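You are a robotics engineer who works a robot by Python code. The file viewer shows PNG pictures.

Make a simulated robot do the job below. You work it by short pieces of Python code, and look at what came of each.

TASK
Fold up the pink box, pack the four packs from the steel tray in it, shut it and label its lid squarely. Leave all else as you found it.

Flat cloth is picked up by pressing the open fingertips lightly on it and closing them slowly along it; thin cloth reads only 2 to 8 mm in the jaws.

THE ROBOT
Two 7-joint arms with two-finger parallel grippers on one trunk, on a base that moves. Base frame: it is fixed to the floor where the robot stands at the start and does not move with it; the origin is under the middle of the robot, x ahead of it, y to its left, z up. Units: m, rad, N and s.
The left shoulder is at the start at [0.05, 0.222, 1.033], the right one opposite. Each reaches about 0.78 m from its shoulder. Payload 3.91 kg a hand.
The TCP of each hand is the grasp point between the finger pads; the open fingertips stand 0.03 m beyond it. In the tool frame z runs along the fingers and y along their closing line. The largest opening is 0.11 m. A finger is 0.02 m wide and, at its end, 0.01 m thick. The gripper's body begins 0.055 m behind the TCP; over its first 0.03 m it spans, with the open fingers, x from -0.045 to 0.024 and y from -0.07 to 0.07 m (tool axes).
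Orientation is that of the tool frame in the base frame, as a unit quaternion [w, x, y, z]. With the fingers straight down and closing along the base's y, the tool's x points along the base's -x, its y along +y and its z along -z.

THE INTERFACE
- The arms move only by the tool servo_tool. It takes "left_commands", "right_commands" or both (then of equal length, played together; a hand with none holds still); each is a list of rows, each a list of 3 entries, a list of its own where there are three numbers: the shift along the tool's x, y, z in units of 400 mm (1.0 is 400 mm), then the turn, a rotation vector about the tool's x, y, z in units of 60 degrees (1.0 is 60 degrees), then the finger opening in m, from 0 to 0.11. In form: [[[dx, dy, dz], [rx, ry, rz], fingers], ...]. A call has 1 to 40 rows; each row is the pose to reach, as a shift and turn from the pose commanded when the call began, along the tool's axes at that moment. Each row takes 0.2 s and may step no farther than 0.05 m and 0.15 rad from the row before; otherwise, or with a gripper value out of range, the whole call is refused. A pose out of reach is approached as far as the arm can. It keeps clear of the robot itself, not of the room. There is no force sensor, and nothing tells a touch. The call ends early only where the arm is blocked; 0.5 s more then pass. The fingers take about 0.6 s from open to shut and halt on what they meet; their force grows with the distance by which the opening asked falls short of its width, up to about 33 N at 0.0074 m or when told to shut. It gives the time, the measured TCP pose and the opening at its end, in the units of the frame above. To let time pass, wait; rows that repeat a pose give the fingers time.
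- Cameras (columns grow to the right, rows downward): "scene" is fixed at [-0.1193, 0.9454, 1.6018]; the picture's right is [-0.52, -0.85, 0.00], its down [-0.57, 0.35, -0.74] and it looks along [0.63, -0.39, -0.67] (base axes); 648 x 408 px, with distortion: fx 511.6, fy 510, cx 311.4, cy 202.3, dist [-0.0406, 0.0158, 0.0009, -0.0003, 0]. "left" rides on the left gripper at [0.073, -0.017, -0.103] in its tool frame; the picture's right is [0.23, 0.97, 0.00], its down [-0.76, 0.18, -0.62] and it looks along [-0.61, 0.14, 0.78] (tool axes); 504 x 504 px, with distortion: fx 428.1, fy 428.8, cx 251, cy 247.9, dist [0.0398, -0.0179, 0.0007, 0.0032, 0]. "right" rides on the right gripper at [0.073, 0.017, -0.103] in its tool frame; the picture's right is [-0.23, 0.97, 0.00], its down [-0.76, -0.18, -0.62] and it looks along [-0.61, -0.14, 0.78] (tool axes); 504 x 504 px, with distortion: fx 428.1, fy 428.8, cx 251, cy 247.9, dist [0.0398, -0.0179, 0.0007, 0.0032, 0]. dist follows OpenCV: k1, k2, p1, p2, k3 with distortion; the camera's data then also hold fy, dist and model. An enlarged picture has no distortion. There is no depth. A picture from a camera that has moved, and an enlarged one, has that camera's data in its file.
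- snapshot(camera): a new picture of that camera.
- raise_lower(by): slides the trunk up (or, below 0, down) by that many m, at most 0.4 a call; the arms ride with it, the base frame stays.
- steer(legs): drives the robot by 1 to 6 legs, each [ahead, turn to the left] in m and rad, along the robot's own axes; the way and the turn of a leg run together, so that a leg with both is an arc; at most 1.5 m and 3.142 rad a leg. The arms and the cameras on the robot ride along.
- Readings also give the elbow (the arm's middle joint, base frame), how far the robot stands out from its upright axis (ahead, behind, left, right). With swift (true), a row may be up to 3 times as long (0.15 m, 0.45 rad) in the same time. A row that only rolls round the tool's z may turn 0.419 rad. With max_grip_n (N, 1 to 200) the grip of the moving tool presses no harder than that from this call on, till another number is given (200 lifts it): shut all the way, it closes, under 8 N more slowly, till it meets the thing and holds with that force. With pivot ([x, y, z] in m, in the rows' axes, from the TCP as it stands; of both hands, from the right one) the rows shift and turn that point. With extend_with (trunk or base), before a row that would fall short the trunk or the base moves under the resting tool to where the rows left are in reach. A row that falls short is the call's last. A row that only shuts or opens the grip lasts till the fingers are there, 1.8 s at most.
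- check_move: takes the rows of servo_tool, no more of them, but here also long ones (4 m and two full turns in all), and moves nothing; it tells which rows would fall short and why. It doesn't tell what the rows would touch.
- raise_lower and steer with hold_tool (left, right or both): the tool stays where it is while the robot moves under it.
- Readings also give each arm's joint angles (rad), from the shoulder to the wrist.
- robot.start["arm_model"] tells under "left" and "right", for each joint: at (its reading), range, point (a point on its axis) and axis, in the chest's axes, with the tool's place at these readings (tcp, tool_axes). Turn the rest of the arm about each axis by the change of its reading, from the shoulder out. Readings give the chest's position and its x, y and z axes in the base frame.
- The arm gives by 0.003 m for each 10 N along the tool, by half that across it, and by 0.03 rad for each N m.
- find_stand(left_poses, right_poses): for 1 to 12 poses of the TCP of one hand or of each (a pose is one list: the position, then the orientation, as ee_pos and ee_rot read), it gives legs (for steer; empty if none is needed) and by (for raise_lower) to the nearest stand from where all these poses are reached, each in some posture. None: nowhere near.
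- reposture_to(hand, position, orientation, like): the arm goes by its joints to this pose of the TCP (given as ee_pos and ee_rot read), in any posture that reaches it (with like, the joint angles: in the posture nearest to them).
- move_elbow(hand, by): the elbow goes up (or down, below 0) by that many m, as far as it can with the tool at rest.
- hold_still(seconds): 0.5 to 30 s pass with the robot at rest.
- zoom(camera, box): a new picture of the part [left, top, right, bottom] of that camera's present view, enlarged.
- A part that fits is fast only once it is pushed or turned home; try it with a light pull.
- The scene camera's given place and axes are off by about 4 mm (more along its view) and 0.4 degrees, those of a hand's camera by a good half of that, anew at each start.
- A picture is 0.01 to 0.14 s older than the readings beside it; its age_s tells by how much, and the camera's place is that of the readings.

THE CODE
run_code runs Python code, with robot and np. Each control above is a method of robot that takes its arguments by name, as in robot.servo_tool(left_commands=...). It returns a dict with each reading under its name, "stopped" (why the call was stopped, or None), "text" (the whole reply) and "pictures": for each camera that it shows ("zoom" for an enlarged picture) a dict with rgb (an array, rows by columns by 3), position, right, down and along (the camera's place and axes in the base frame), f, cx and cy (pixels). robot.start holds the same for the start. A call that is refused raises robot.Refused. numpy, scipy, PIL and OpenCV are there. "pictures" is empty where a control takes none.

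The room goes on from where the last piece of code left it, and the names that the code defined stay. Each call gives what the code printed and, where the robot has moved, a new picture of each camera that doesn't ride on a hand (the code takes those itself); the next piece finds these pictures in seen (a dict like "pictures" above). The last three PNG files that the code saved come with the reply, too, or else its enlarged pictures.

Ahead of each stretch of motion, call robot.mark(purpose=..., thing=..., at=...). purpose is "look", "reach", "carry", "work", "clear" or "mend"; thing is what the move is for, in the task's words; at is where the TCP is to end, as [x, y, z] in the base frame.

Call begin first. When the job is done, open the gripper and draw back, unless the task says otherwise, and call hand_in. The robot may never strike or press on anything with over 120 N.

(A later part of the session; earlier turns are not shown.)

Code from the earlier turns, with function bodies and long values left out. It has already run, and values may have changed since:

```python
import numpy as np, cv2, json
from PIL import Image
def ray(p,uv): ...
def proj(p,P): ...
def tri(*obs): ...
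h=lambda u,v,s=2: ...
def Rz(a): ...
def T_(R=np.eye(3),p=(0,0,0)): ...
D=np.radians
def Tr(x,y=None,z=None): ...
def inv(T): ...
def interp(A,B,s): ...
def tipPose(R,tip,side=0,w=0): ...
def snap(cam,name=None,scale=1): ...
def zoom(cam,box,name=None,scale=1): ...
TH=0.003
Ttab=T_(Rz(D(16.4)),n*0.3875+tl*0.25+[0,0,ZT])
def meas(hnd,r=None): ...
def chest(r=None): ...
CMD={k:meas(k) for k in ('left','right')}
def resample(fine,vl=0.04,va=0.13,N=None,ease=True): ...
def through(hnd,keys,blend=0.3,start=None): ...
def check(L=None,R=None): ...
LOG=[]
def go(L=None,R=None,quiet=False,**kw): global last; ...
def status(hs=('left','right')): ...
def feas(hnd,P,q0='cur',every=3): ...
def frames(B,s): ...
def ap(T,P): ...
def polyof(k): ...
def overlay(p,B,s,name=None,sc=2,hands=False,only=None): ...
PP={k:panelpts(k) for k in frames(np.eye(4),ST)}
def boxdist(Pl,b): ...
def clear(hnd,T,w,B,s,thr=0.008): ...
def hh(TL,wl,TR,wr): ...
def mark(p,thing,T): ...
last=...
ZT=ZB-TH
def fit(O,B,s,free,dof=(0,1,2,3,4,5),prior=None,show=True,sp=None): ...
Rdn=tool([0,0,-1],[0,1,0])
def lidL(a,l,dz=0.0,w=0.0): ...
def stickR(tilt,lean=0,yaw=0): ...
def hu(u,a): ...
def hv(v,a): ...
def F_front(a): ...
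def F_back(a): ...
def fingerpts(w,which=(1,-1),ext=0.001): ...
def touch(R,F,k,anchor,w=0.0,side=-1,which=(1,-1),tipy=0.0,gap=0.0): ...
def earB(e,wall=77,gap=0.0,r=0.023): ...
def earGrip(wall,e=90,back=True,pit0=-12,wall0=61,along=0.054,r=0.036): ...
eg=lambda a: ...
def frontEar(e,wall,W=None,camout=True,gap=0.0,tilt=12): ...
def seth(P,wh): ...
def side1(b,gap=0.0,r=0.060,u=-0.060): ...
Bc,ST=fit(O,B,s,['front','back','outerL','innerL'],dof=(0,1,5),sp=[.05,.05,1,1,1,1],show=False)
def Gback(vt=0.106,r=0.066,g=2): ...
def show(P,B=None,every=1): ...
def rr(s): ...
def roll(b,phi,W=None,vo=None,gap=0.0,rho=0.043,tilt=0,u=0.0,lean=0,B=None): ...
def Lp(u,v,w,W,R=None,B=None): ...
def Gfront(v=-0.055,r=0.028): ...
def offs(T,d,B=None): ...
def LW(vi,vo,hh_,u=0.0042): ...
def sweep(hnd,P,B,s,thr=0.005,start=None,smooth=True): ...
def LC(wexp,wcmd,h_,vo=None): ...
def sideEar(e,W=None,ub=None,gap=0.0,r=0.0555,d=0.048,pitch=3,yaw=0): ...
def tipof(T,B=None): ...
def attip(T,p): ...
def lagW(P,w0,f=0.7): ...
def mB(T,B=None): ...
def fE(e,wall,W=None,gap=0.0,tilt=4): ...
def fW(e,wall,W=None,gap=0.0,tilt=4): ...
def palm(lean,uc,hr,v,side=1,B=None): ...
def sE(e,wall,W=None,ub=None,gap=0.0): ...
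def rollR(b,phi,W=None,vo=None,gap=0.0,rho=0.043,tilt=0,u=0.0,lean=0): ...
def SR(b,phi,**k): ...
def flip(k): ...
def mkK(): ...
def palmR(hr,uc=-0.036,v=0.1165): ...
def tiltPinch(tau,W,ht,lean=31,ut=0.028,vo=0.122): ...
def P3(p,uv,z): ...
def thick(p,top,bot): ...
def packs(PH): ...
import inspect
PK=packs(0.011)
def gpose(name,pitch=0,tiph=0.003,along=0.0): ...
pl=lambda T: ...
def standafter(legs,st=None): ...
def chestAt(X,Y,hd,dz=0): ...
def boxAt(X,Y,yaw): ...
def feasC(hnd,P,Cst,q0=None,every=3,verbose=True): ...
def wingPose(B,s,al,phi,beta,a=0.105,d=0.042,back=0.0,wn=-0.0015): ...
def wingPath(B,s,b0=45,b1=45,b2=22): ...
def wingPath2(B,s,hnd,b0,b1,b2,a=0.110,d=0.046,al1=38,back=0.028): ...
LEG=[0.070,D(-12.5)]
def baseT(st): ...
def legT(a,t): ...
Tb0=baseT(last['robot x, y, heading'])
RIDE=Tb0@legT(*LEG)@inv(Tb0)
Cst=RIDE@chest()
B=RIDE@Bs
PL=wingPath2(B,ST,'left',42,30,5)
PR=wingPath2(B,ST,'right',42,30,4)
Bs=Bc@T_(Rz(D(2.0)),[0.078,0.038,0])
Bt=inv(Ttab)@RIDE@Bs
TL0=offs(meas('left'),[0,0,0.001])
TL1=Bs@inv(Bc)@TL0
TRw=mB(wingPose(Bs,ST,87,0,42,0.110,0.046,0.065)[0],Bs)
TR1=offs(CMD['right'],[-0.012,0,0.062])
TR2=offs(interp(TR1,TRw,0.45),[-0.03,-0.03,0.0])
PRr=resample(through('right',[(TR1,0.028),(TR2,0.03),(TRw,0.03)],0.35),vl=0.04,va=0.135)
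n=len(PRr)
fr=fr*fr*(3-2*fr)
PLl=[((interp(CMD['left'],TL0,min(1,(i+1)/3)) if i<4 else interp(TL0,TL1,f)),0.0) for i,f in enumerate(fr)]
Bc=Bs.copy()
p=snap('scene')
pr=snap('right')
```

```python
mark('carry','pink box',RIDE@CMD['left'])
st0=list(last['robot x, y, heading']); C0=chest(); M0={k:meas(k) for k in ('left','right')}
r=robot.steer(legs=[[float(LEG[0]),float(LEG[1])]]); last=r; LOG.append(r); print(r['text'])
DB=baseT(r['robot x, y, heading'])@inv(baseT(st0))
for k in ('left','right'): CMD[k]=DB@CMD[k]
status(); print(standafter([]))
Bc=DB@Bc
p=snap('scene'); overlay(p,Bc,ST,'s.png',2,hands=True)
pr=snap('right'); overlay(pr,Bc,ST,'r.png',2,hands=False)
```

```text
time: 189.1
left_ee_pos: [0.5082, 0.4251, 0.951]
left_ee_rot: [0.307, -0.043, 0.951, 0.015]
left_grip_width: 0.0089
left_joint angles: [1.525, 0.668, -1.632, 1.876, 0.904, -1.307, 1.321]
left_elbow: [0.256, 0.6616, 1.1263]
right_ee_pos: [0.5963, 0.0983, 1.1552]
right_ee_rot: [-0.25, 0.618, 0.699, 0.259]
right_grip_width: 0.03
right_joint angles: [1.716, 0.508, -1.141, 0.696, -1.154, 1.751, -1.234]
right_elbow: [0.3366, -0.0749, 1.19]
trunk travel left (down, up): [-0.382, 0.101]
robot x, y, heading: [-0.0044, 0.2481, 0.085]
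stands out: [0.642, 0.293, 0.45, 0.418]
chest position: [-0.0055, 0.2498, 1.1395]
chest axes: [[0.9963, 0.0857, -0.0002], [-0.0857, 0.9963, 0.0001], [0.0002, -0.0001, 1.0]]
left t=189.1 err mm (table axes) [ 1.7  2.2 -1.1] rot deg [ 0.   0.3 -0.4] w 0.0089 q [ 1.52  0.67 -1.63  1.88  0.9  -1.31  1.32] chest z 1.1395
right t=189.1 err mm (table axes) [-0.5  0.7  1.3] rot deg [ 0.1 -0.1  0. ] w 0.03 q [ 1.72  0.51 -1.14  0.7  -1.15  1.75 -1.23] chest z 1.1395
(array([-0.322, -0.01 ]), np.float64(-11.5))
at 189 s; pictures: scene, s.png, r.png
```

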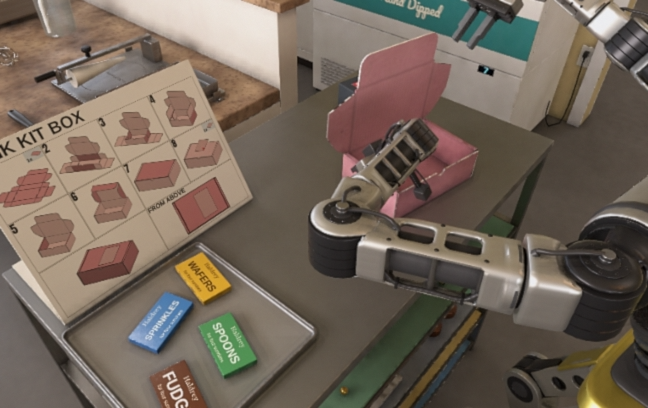

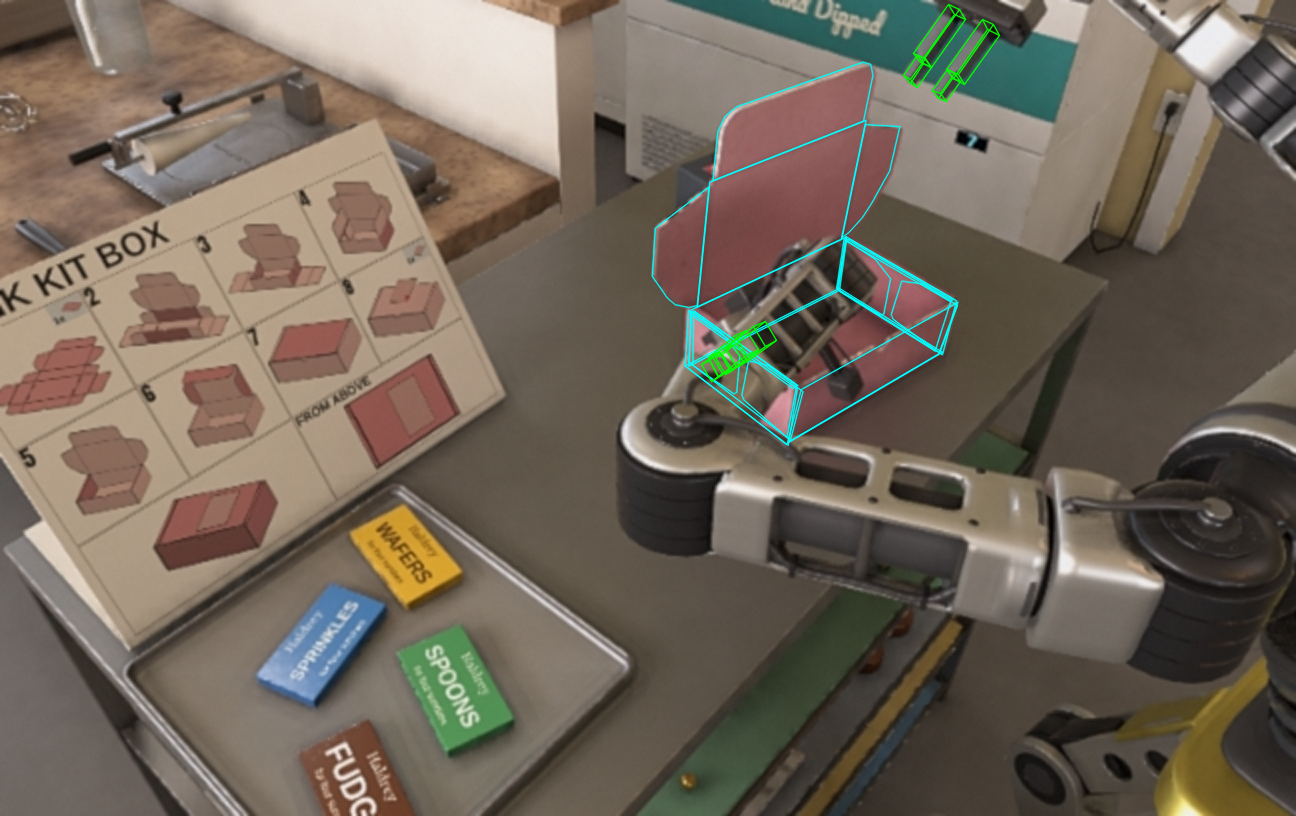

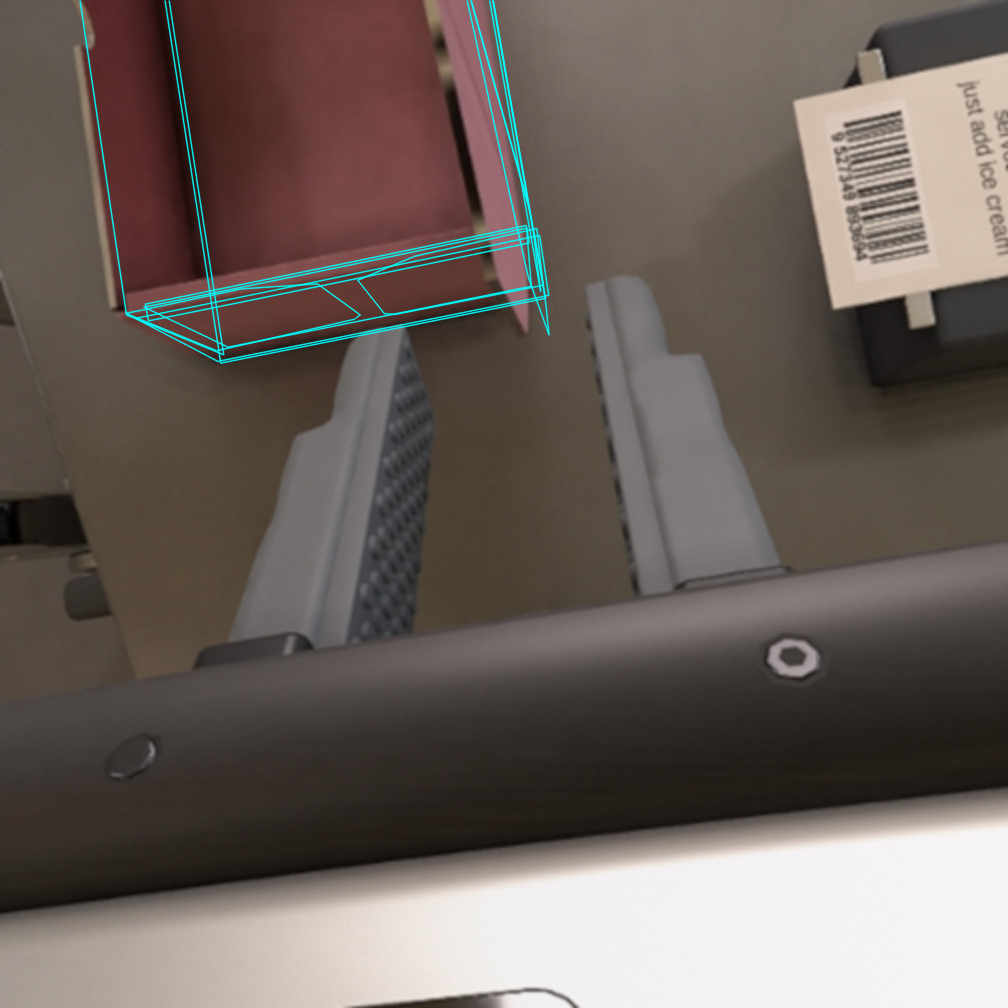

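```python
ZLab1=zoom('right',[370,0,504,200],'zl.png',1.6); PLab1=pr
Thov=gpose('SPOONS',0,0.075)
K=[(offs(CMD['left'],[-0.005,0,0.03]),0.03),(offs(CMD['left'],[-0.02,0.004,0.085]),0.04),(offs(interp(CMD['left'],Thov,0.45),[-0.02,0,0.06]),0.07),(Thov,0.078)]
P=[(CMD['left'],0.028)]+resample(through('left',K,0.35,start=(CMD['left'],0.028)),vl=0.045,va=0.13)
show(P); print(sweep('left',P[1:],Bc,ST,0.012,start=P[0])); check(P)
ps=zoom('scene',[60,235,324,408],'zt.png',2)
```

```text
0 [ 30. 115.  27.] z [ 0.59 -0.   -0.81] x [-0.81  0.   -0.59] w 0.028
1 [ 26. 115.  48.] z [ 0.59 -0.   -0.81] x [-0.81  0.   -0.59] w 0.029
2 [ 16. 117.  88.] z [ 0.59 -0.   -0.81] x [-0.81  0.   -0.59] w 0.036
3 [  1. 144. 109.] z [ 0.56 -0.   -0.83] x [-0.83  0.01 -0.56] w 0.044
4 [-15. 183. 110.] z [ 0.5  -0.01 -0.86] x [-0.86  0.02 -0.5 ] w 0.051
5 [-29. 223. 109.] z [ 0.45 -0.01 -0.89] x [-0.89  0.04 -0.45] w 0.057
6 [-44. 262. 107.] z [ 0.39 -0.01 -0.92] x [-0.92  0.05 -0.39] w 0.064
7 [-58. 302. 104.] z [ 0.33 -0.01 -0.94] x [-0.94  0.06 -0.33] w 0.068
8 [-70. 342.  99.] z [ 0.27 -0.01 -0.96] x [-0.96  0.07 -0.27] w 0.071
9 [-82. 382.  94.] z [ 0.21 -0.01 -0.98] x [-0.97  0.09 -0.21] w 0.073
10 [-93. 422.  88.] z [ 0.15 -0.01 -0.99] x [-0.98  0.1  -0.15] w 0.074
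11 [-105.  462.   82.] z [ 0.09 -0.   -1.  ] x [-0.99  0.11 -0.09] w 0.076
12 [-116.  502.   76.] z [ 0.03 -0.   -1.  ] x [-0.99  0.12 -0.03] w 0.077
13 [-122.  522.   73.] z [-0.  0. -1.] x [-0.99  0.13 -0.  ] w 0.078
{'tip-1/ebL': (12.0, 0), 'fing-1/ebL': (12.0, 0), 'tip+1/outerL': (8.0, 0), 'fing+1/outerL': (8.0, 0), 'tip+1/rimL': (8.0, 0), 'fing+1/rimL': (8.0, 0), 'fing-1/rimL': (11.0, 0), 'tip-1/innerL': (8.0, 1), 'fing-1/innerL': (11.0, 0), 'tip-1/rimL': (8.0, 1)}
every row is in reach
at 189 s; pictures: scene, zl.png, zt.png
```

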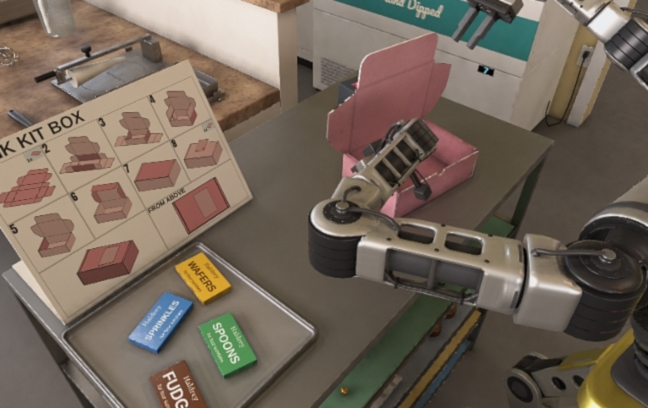

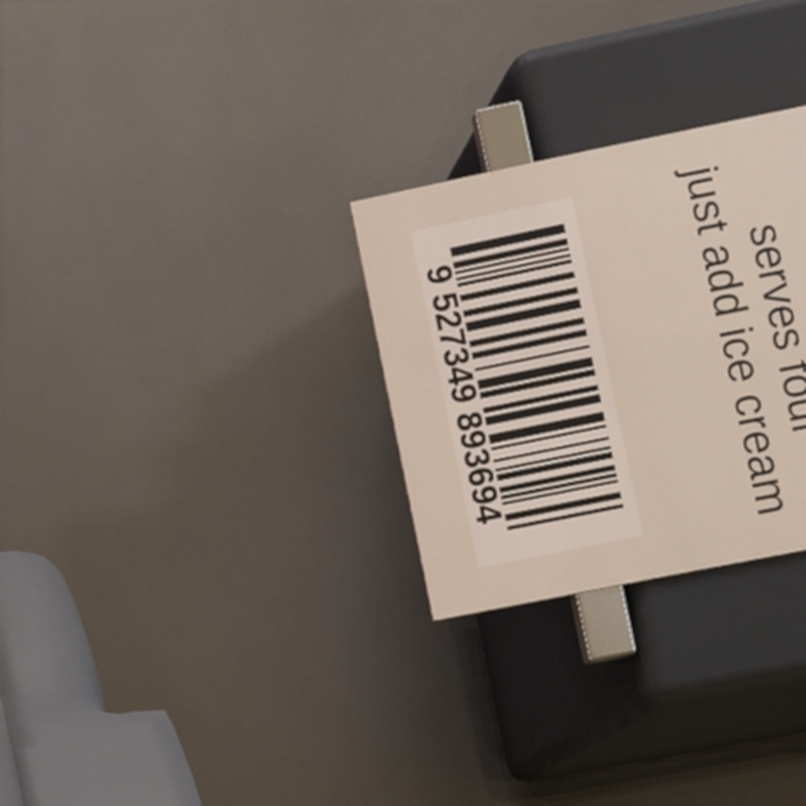

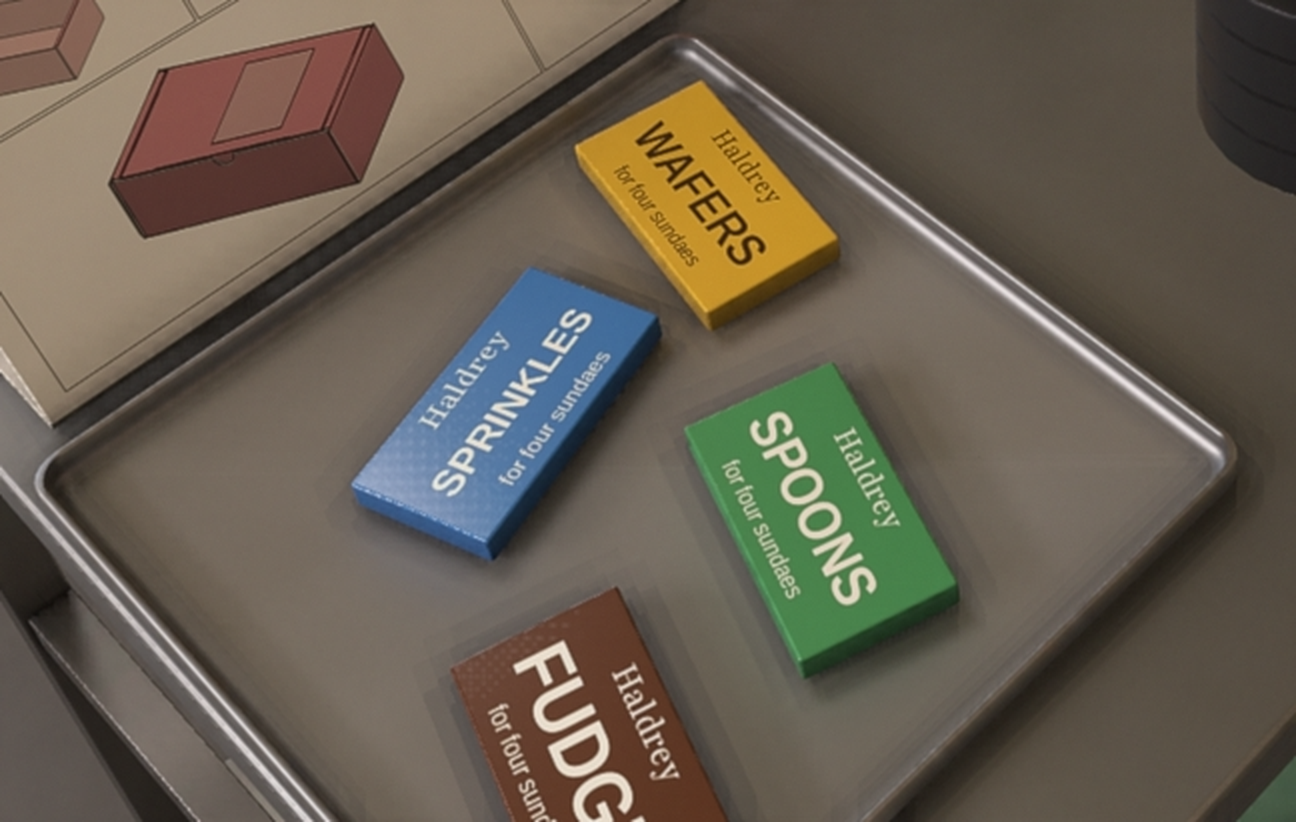

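```python
mark('reach','SPOONS pack',gpose('SPOONS',0,0.004))
go(P)
pL=snap('left','l.png',2); p=snap('scene'); overlay(p,Bc,ST,'s.png',2,hands=True)
def packpoly(c,ang,z,L=0.0994,W=0.054): 
    return ap(Ttab@T_(Rz(D(ang)),[c[0],c[1],z]),np.array([[L/2,W/2,0],[L/2,-W/2,0],[-L/2,-W/2,0],[-L/2,W/2,0]]))
def drawpacks(p,name,sc=2,names=None):
    im=cv2.resize(p['rgb'],None,fx=sc,fy=sc,interpolation=cv2.INTER_CUBIC)
    for k,(c,ang,_,_) in PK.items():
        if names and k not in names: continue
        uv=(proj(p,packpoly(c,ang,0.0125))+.5)*sc-.5
        cv2.polylines(im,[np.round(uv*8).astype(np.int32)],True,(0,255,255),1,cv2.LINE_AA,3)
    Image.fromarray(im).save(name)
drawpacks(pL,'l.png')
```

```text
left t=192.7 err mm (table axes) [ 3.4  1.7 -2.1] rot deg [-0.2  0.3 -0.4] w 0.0781 q [ 1.64  1.45 -1.47  1.45  1.56 -1.74 -0.12] chest z 1.1379
at 193 s; pictures: scene, s.png, l.png
```

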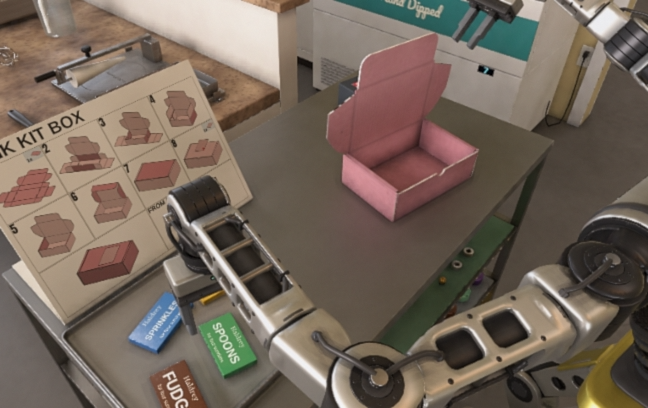

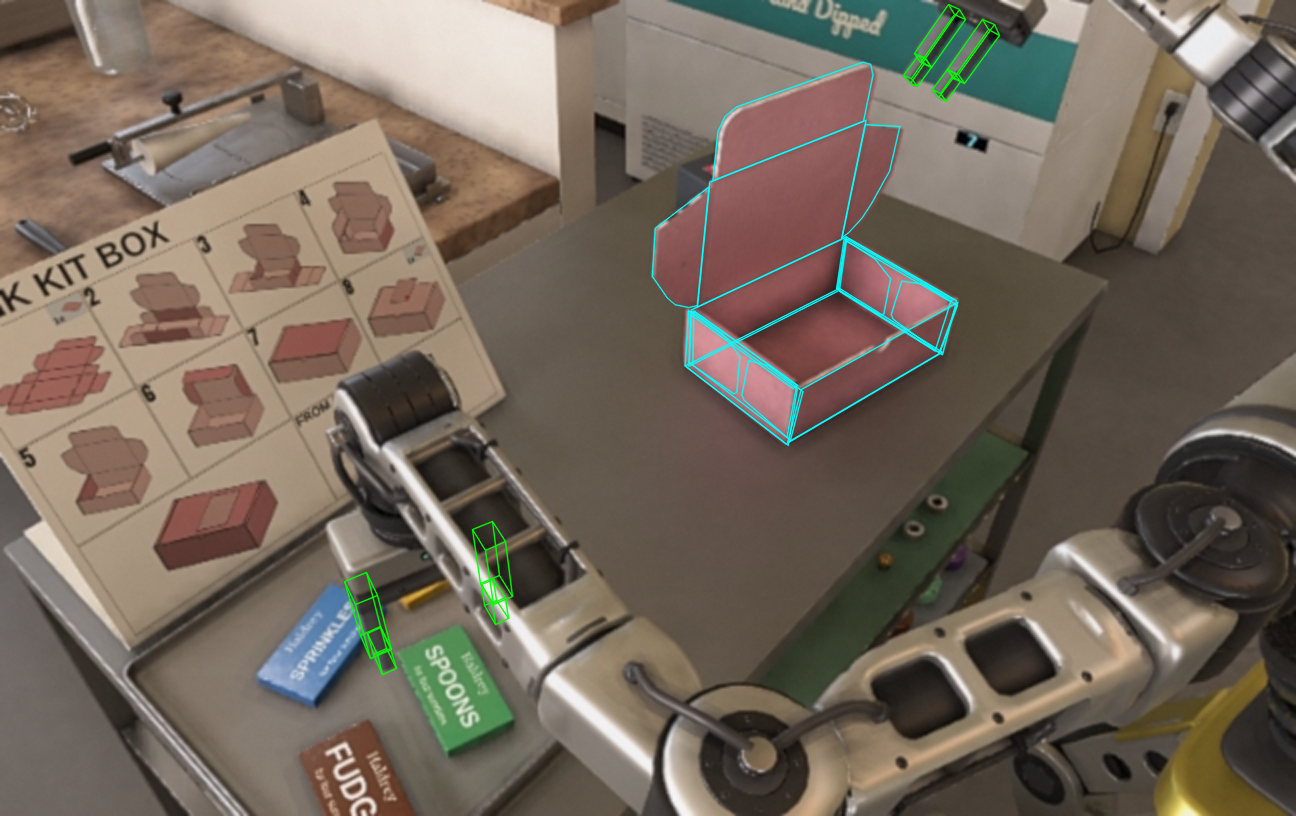

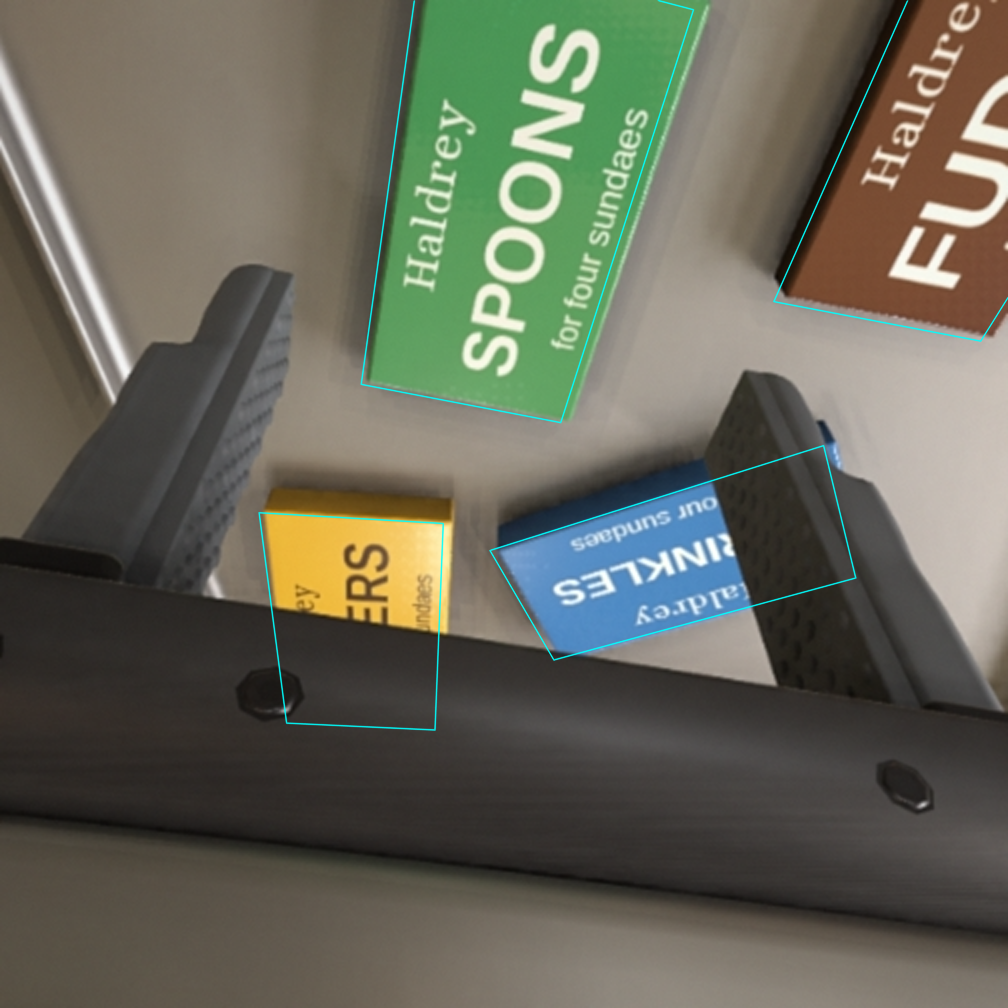

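```python
pairs={'SPOONS fr':((370,381),(833,363)),'SPOONS fl':((570,418),(685,428)),'WAFERS nr':((265,512),(838,237)),'WAFERS nl':((453,522),(710,308)),'SPRINK nr':((500,548),(660,315)),'FUDGE fr':((790,294),(615,588)),'FUDGE fl':((992,335),(451,667))}
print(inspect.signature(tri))
for k,(a,b) in pairs.items():
    A=ap(inv(Ttab),P3(pL,a,ZT+0.0125))[0]; Bq=ap(inv(Ttab),P3(ps,b,ZT+0.0125))[0]
    o1,v1=ray(pL,h(*a,2)); o2,v2=ray(ps,h(*b,2)); t=np.linalg.lstsq(np.c_[v1,-v2],o2-o1,rcond=None)[0]
    print(k,(A*1000).round(1),((A-Bq)*1000).round(1),'tri',(ap(inv(Ttab),o1+v1*t[0])[0]*1000).round(1),'miss %.1f'%(1000*np.linalg.norm(o1+v1*t[0]-o2-v2*t[1])))
zb=zoom('scene',[290,20,510,230],None); overlay(zb,Bc,ST,'zb.png',2)
Image.fromarray(cv2.resize(zb['rgb'],None,fx=2,fy=2,interpolation=cv2.INTER_CUBIC)).save('zb0.png')
zr=zoom('right',[20,0,290,270],'zr.png',2)
```

```text
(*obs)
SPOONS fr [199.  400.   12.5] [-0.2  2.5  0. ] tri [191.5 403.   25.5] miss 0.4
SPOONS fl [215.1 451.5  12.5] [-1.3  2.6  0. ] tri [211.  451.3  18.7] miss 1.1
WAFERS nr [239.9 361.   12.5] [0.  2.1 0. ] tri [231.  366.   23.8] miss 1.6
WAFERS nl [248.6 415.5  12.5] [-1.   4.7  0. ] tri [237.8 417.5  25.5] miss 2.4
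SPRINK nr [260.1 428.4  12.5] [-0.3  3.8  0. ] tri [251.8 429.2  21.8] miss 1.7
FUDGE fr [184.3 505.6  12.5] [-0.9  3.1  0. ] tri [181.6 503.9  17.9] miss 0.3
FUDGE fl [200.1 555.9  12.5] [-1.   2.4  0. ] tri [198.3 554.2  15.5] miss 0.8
at 193 s; pictures: zb.png, zb0.png, zr.png
```

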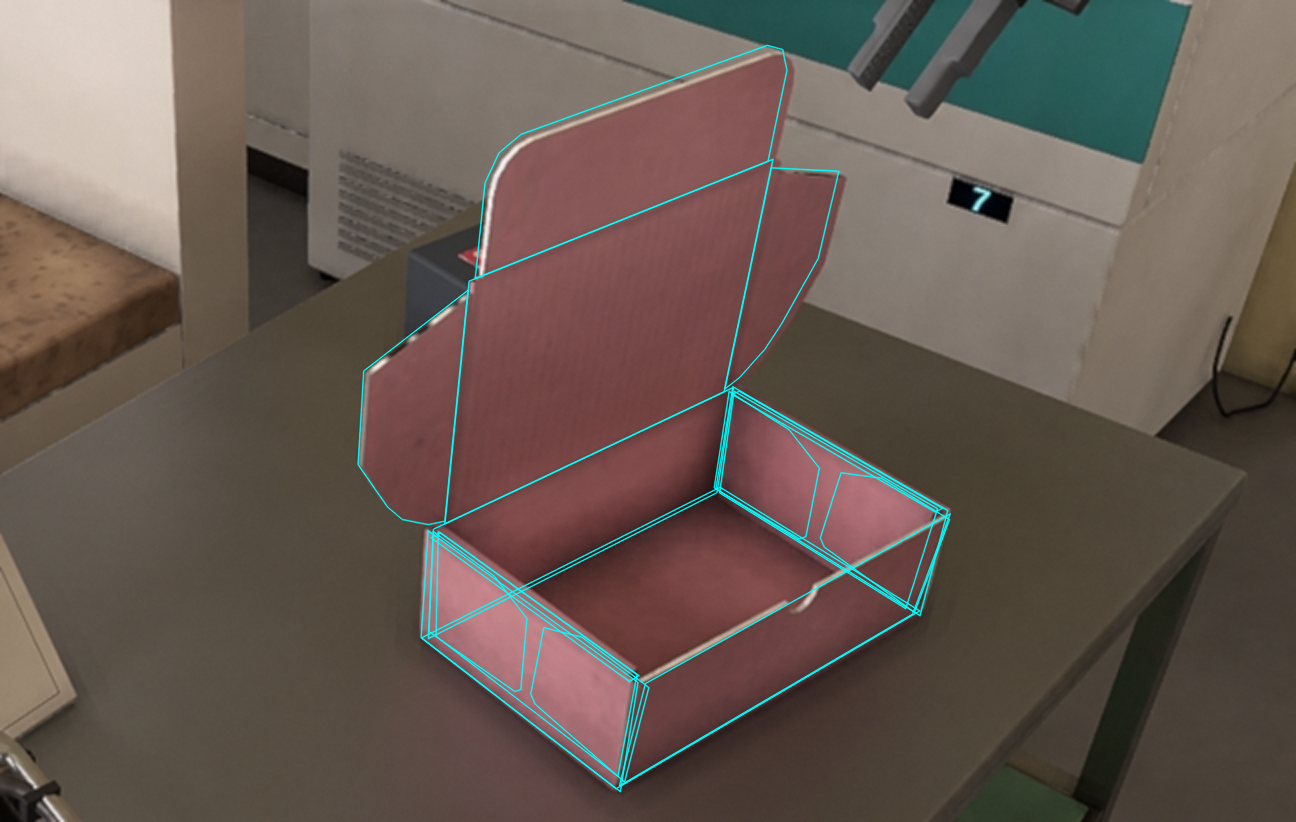

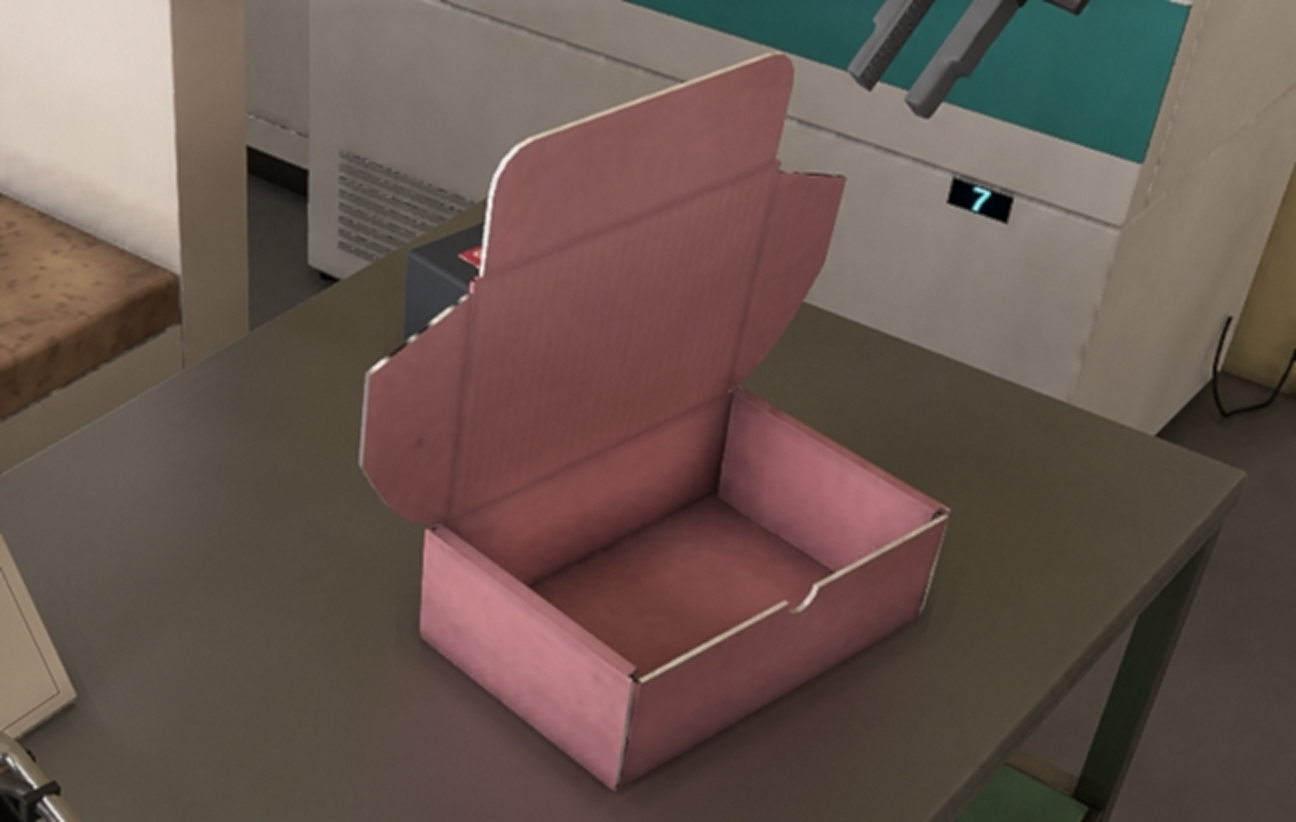

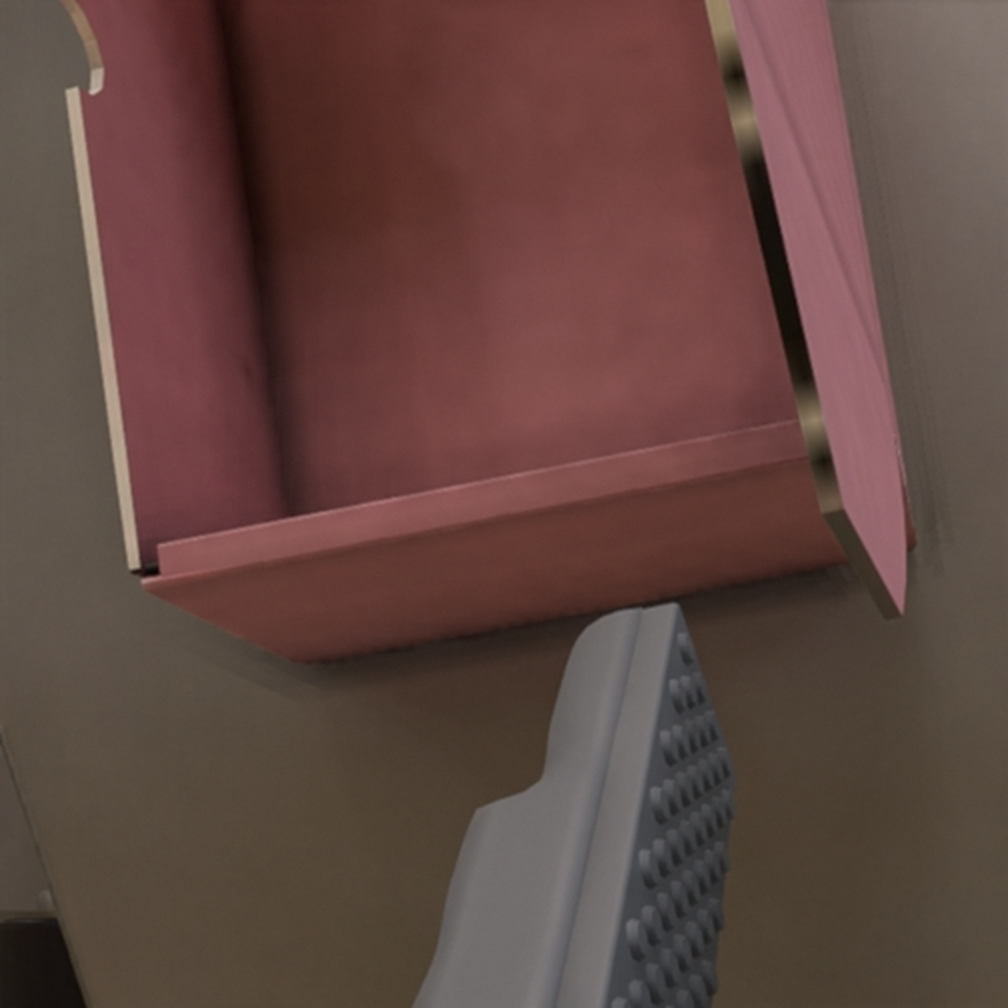

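```python
print(polyof('outerL')*1000, polyof('rimL')*1000)
O=[(zr,2,'front',(-150.2,-116,-3),(130,570)),(zr,2,'front',[(-150.2,-116,-3),(-150.2,116,-3)],(67,90)),
   (zr,2,'rimR',[(-74,199.5+1.5,-3),(74,199.5+1.5,-3)],(160,545)),(zr,2,'rimR',[(-74,199.5+1.5,-3),(74,199.5+1.5,-3)],(797,420)),
   (zr,2,'outerR',(-77,120,-3),(305,663)),(zr,2,'outerR',(77,120,-3),(913,548)),(zr,2,'wingR',(272,172,-1.5),(899,616)),
   (zb,2,'front',(-150.2,116,-3),(641,684)),(zb,2,'front',(-150.2,-116,-3),(948,514)),(zb,2,'outerL',(-77,120,-3),(617,788)),(zb,2,'outerL',(77,120,-3),(421,637)),
   (zb,2,'wingL',(272,172,0),(369,377)),(zb,2,'wingL',(217,172,0),(364,464)),(zb,2,'wingR',(272,172,0),(845,178)),
   (zb,2,'tuck',[(368.5,84,0),(368.5,-84,0)],(540,138)),(zb,2,'tuck',[(368.5,84,0),(368.5,-84,0)],(760,59))]
B2,s2=fit(O,Bc,ST,['front','lid','wingL','wingR','tuck'],dof=(0,1,5))
print((inv(Bc)@B2)[:3,3]*1000)
```

```text
[[-78.5 120.    0. ]
 [ 78.5 120.    0. ]
 [ 78.5 193.    0. ]
 [-78.5 193.    0. ]] [[-74.3 193.    0. ]
 [ 74.3 193.    0. ]
 [ 74.3 199.5   0. ]
 [-74.3 199.5   0. ]]
  front [-150.2 -116.    -3. ] 1.1
  front [-150.2 -116.    -3.  -150.2  116.    -3. ] 1.8
  rimR [-74. 201.  -3.  74. 201.  -3.] 0.2
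  rimR [-74. 201.  -3.  74. 201.  -3.] 1.0
  outerR [-77. 120.  -3.] 2.7
  outerR [ 77. 120.  -3.] 4.3
  wingR [272.  172.   -1.5] 11.8
  front [-150.2  116.    -3. ] 0.7
  front [-150.2 -116.    -3. ] 3.9
  outerL [-77. 120.  -3.] 4.9
  outerL [ 77. 120.  -3.] 2.3
  wingL [272. 172.   0.] 1.2
  wingL [217. 172.   0.] 2.0
  wingR [272. 172.   0.] 2.5
  tuck [368.5  84.    0.  368.5 -84.    0. ] 0.6
  tuck [368.5  84.    0.  368.5 -84.    0. ] 0.6
box in table frame mm [181.3 -95.7   3. ] rot deg [  0.    0.  -11.8] {'front': np.float64(88.7), 'lid': np.float64(3.7), 'wingL': np.float64(3.1), 'wingR': np.float64(-4.9), 'tuck': np.float64(3.0)}
[-3.922   1.2573  0.    ]
at 193 s; pictures: none, as the robot has not moved
```

```python
Bc=B2.copy(); ST.update(front=88.7,lid=3.7,tuck=1.5)
for k in PK:
    c,a,w_,L_=PK[k]; PK[k]=(c+np.array([-0.0006,0.003,0]),a,w_,L_)
def err(hnd): return meas(hnd)[:3,3]-CMD[hnd][:3,3]
def cor(T,e): return Tr(-np.array(e))@T
def placePose(v,layer,pitch,tiph,u=0.0,gap=0.0007): return tipPose(Bc[:3,:3]@stickR(0,pitch),ap(Bc,[u,v,tiph+0.011*layer+gap])[0])
def carryPath(Tg,Tp,w=0.0):
    Xp=inv(Bc)@Tp; tp=ap(Xp,[0,0,0.03])[0]
    up=Tr([0,0,0.062])@Tg
    mid=tipPose(interp(Tg,Tp,0.85)[:3,:3],ap(Bc,[-0.018,0.19,0.108])[0])
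    top=tipPose(Tp[:3,:3],ap(Bc,[tp[0]-0.003,tp[1],0.108])[0])
    K=[(up,w),(mid,w),(top,w),(Tr([0,0,0.012])@Tp,w)]
    S=(Tg,w); fine=[S]; KK=[S]+K; mix=lambda a,b,s:(interp(a[0],b[0],s),w)
    for i,rad in zip((1,2,3),(0.035,0.06,0.024)):
        la=np.linalg.norm(KK[i][0][:3,3]-KK[i-1][0][:3,3]); lb=np.linalg.norm(KK[i][0][:3,3]-KK[i+1][0][:3,3])
        a=mix(KK[i],KK[i-1],min(0.6 if i==1 else 0.5,rad/la)); b=mix(KK[i],KK[i+1],min(0.5,rad/lb))
        for s in np.linspace(0,1,9): fine.append(mix(mix(a,KK[i],s),mix(KK[i],b,s),s))
    fine.append(KK[-1])
    return resample(fine,vl=0.045,va=0.13)+[(Tp,w)]
def packclear(P,Tg,name):
    """least gap of the held pack to the box's panels"""
    c,ang,_,_=PK[name]; X=inv(Tg)@Ttab@T_(Rz(D(ang)),[c[0],c[1],0.007]); out={}
    Q=[T for T,w in P]; Q=Q+[interp(a,b,0.5) for a,b in zip(Q[:-1],Q[1:])]+[interp(b,interp(a,c_,0.5),0.6) for a,b,c_ in zip(Q[:-2],Q[1:-1],Q[2:])]
    for T in Q:
        for k,F in frames(Bc,ST).items():
            if k=='floor' or k[0]=='e': continue
            d=boxdist(ap(inv(T@X)@F,PP[k]),('p',(-.05,.05),(-.027,.027),(-.0055,.0055)))-TH/2
            if d<0.025: out[k]=min(out.get(k,99),round(d*1000))
    return out
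PIT=5; TIPH=0.0048
eL=err('left'); print(eL)
Tg=gpose('SPOONS',PIT,TIPH); Tp=placePose(-0.044,0,PIT,TIPH)
Pd=resample(through('left',[(cor(Tr([0,0,0.010])@Tg,eL),0.074)]),vl=0.04,ease=False)+[(cor(Tg,eL),0.072)]
Pc=carryPath(Tg,Tp); show(Pd+Pc)
print(sweep('left',[(T,0.054) for T,w in Pc],Bc,ST,0.025,start=(Tg,0.054))); print(packclear(Pc,Tg,'SPOONS'))
print(hh(Tp,0.07,CMD['right'],0.03)); check(Pd+Pc)
```

```text
[ 0.0027  0.0026 -0.0021]
0 [-131.  519.   44.] z [ 0.04 -0.   -1.  ] x [-0.99  0.11 -0.04] w 0.076
1 [-134.  519.   15.] z [ 0.09 -0.01 -1.  ] x [-0.99  0.11 -0.09] w 0.074
2 [-134.  519.    5.] z [ 0.09 -0.01 -1.  ] x [-0.99  0.11 -0.09] w 0.072
3 [-131.  521.   26.] z [ 0.09 -0.01 -1.  ] x [-0.99  0.11 -0.09] w 0.000
4 [-125.  505.   64.] z [ 0.09 -0.01 -1.  ] x [-0.99  0.1  -0.09] w 0.000
5 [-111.  463.   73.] z [ 0.09 -0.01 -1.  ] x [-0.99  0.09 -0.09] w 0.000
6 [-97. 421.  78.] z [ 0.09 -0.01 -1.  ] x [-0.99  0.08 -0.09] w 0.000
7 [-82. 379.  84.] z [ 0.09 -0.01 -1.  ] x [-0.99  0.07 -0.09] w 0.000
8 [-68. 337.  89.] z [ 0.09 -0.   -1.  ] x [-0.99  0.06 -0.09] w 0.000
9 [-54. 295.  95.] z [ 0.09 -0.   -1.  ] x [-1.    0.04 -0.09] w 0.000
10 [-39. 252. 100.] z [ 0.09 -0.   -1.  ] x [-1.    0.03 -0.09] w 0.000
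11 [-26. 210. 105.] z [ 0.09 -0.   -1.  ] x [-1.    0.02 -0.09] w 0.000
12 [-18. 166. 107.] z [ 0.09 -0.   -1.  ] x [-1.    0.02 -0.09] w 0.000
13 [-14. 121. 108.] z [ 0.09 -0.   -1.  ] x [-1.    0.01 -0.09] w 0.000
14 [-11.  76. 108.] z [ 0.09 -0.   -1.  ] x [-1.    0.01 -0.09] w 0.000
15 [ -8.  32. 108.] z [ 0.09 -0.   -1.  ] x [-1.    0.01 -0.09] w 0.000
16 [ -5. -13. 108.] z [ 0.09 -0.   -1.  ] x [-1.    0.   -0.09] w 0.000
17 [ -2. -44.  85.] z [ 0.09 -0.   -1.  ] x [-1.    0.   -0.09] w 0.000
18 [ -1. -44.  40.] z [ 0.09 -0.   -1.  ] x [-1.    0.   -0.09] w 0.000
19 [  0. -44.  17.] z [ 0.09 -0.   -1.  ] x [-1.    0.   -0.09] w 0.000
20 [  0. -44.   5.] z [ 0.09 -0.   -1.  ] x [-1.    0.   -0.09] w 0.000
{'tip+1/TABLE': (8.0, 17), 'tip-1/TABLE': (8.0, 17), 'tip+1/floor': (5.0, 17), 'tip-1/floor': (5.0, 17), 'rail/outerR': (20.0, 17), 'rail/rimR': (16.0, 17), 'rail/innerR': (16.0, 17), 'rail/efR': (21.0, 17)}
{'front': 24}
0.10486077802801456
every row is in reach
at 193 s; pictures: scene
```

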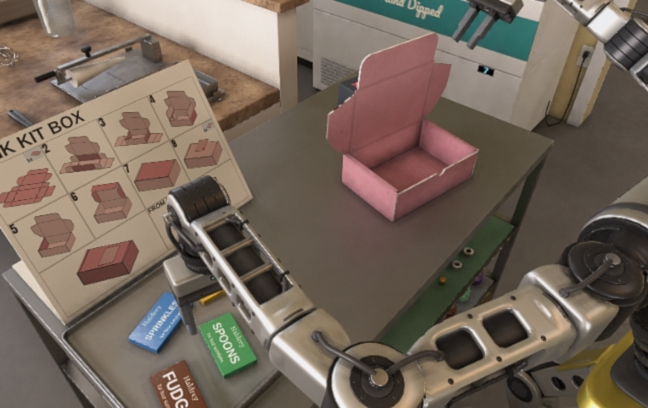

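```python
mark('reach','SPOONS pack',Tg)
go(Pd+[(Pd[-1][0],0.0)],max_grip_n=15)
def tiph(hnd='left'): return (ap(inv(Ttab)@meas(hnd),[0,0,0.03])[0]*1000).round(1)
print(tiph()); pL=snap('left'); drawpacks(pL,'l.png')
```

```text
left t=195.5 err mm (table axes) [ 2.8 -1.1 -2.5] rot deg [-0.   0.1 -0.4] w 0.0538 q [ 1.49  1.55 -1.53  1.55  1.58 -1.44 -0.11] chest z 1.1379
[159.4 438.5   5.9]
at 196 s; pictures: scene, l.png
```

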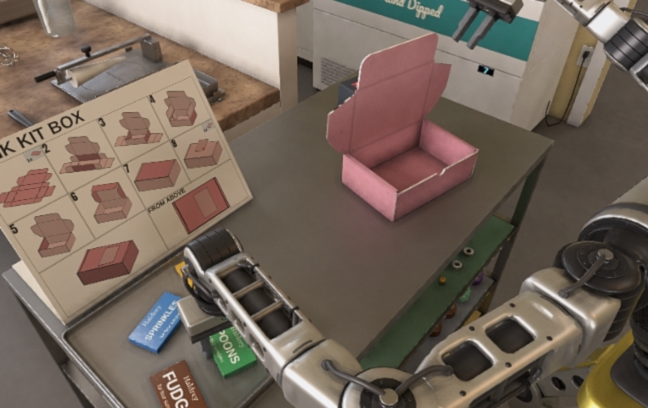

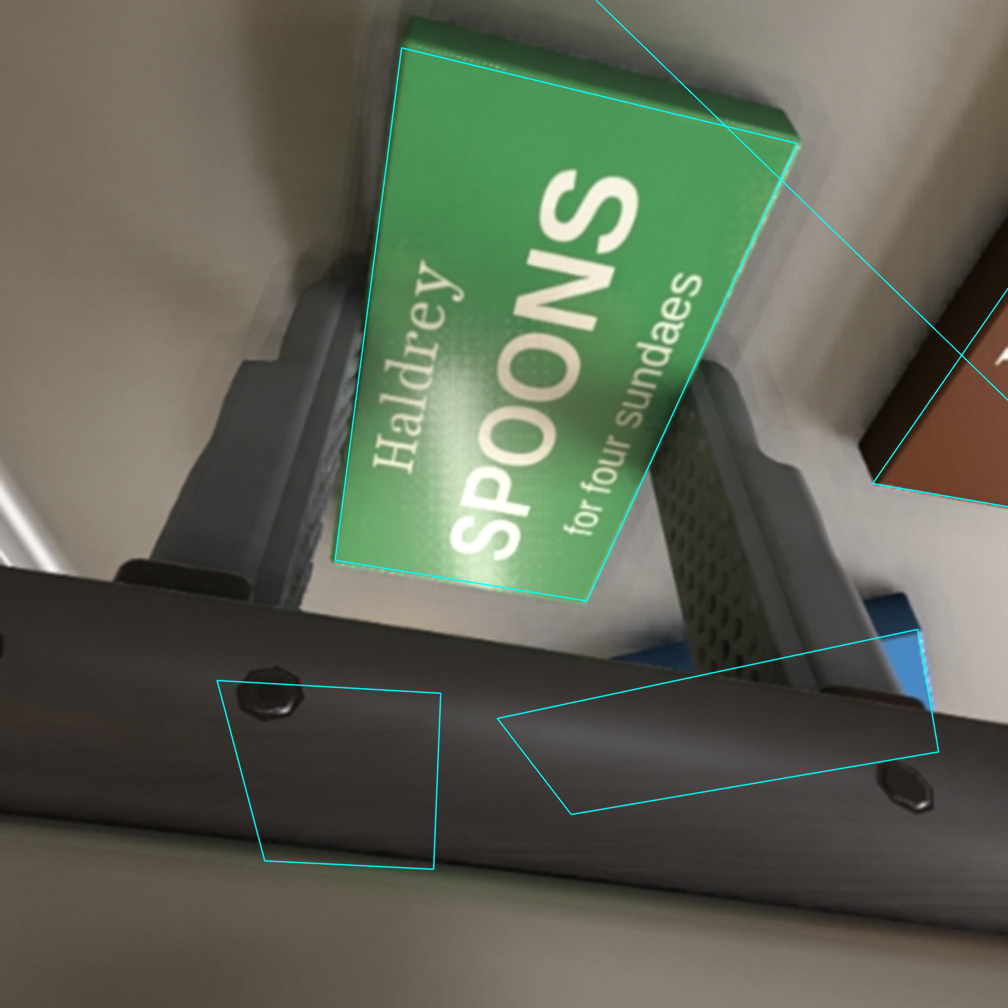

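```python
for k in PK:
    c,a,w_,L_=PK[k]; PK[k]=(c-np.array([0,0.0028,0]),a,w_,L_)
def carry(name,v,layer,pit,e_end):
    th=tiph()[2]/1000-0.0015
    Tp=placePose(v,layer,pit,th); P=carryPath(CMD['left'],cor(Tp,e_end))
    mark('carry',name+' pack',Tp); go(P)
    print('tip in box',(ap(inv(Bc)@meas('left'),[0,0,0.03])[0]*1000).round(1),'wanted h %.1f'%((th+0.011*layer)*1000)); return Tp
Tp=carry('SPOONS',-0.044,0,PIT,[0.002,0.002,-0.0022])
pL=snap('left'); overlay(pL,Bc,ST,'l.png',2,only=['floor','front','back','innerR']); pr=snap('right','r.png',2)
```

```text
left t=199.5 err mm (table axes) [ 1.1  4.1 -3.6] rot deg [ 0.1  0.3 -0.5] w 0.0538 q [ 1.56  0.07 -1.62  1.2   1.5  -1.49  1.12] chest z 1.1421
tip in box [ -2.1 -41.5   3.7] wanted h 4.4
at 200 s; pictures: scene, l.png, r.png
```

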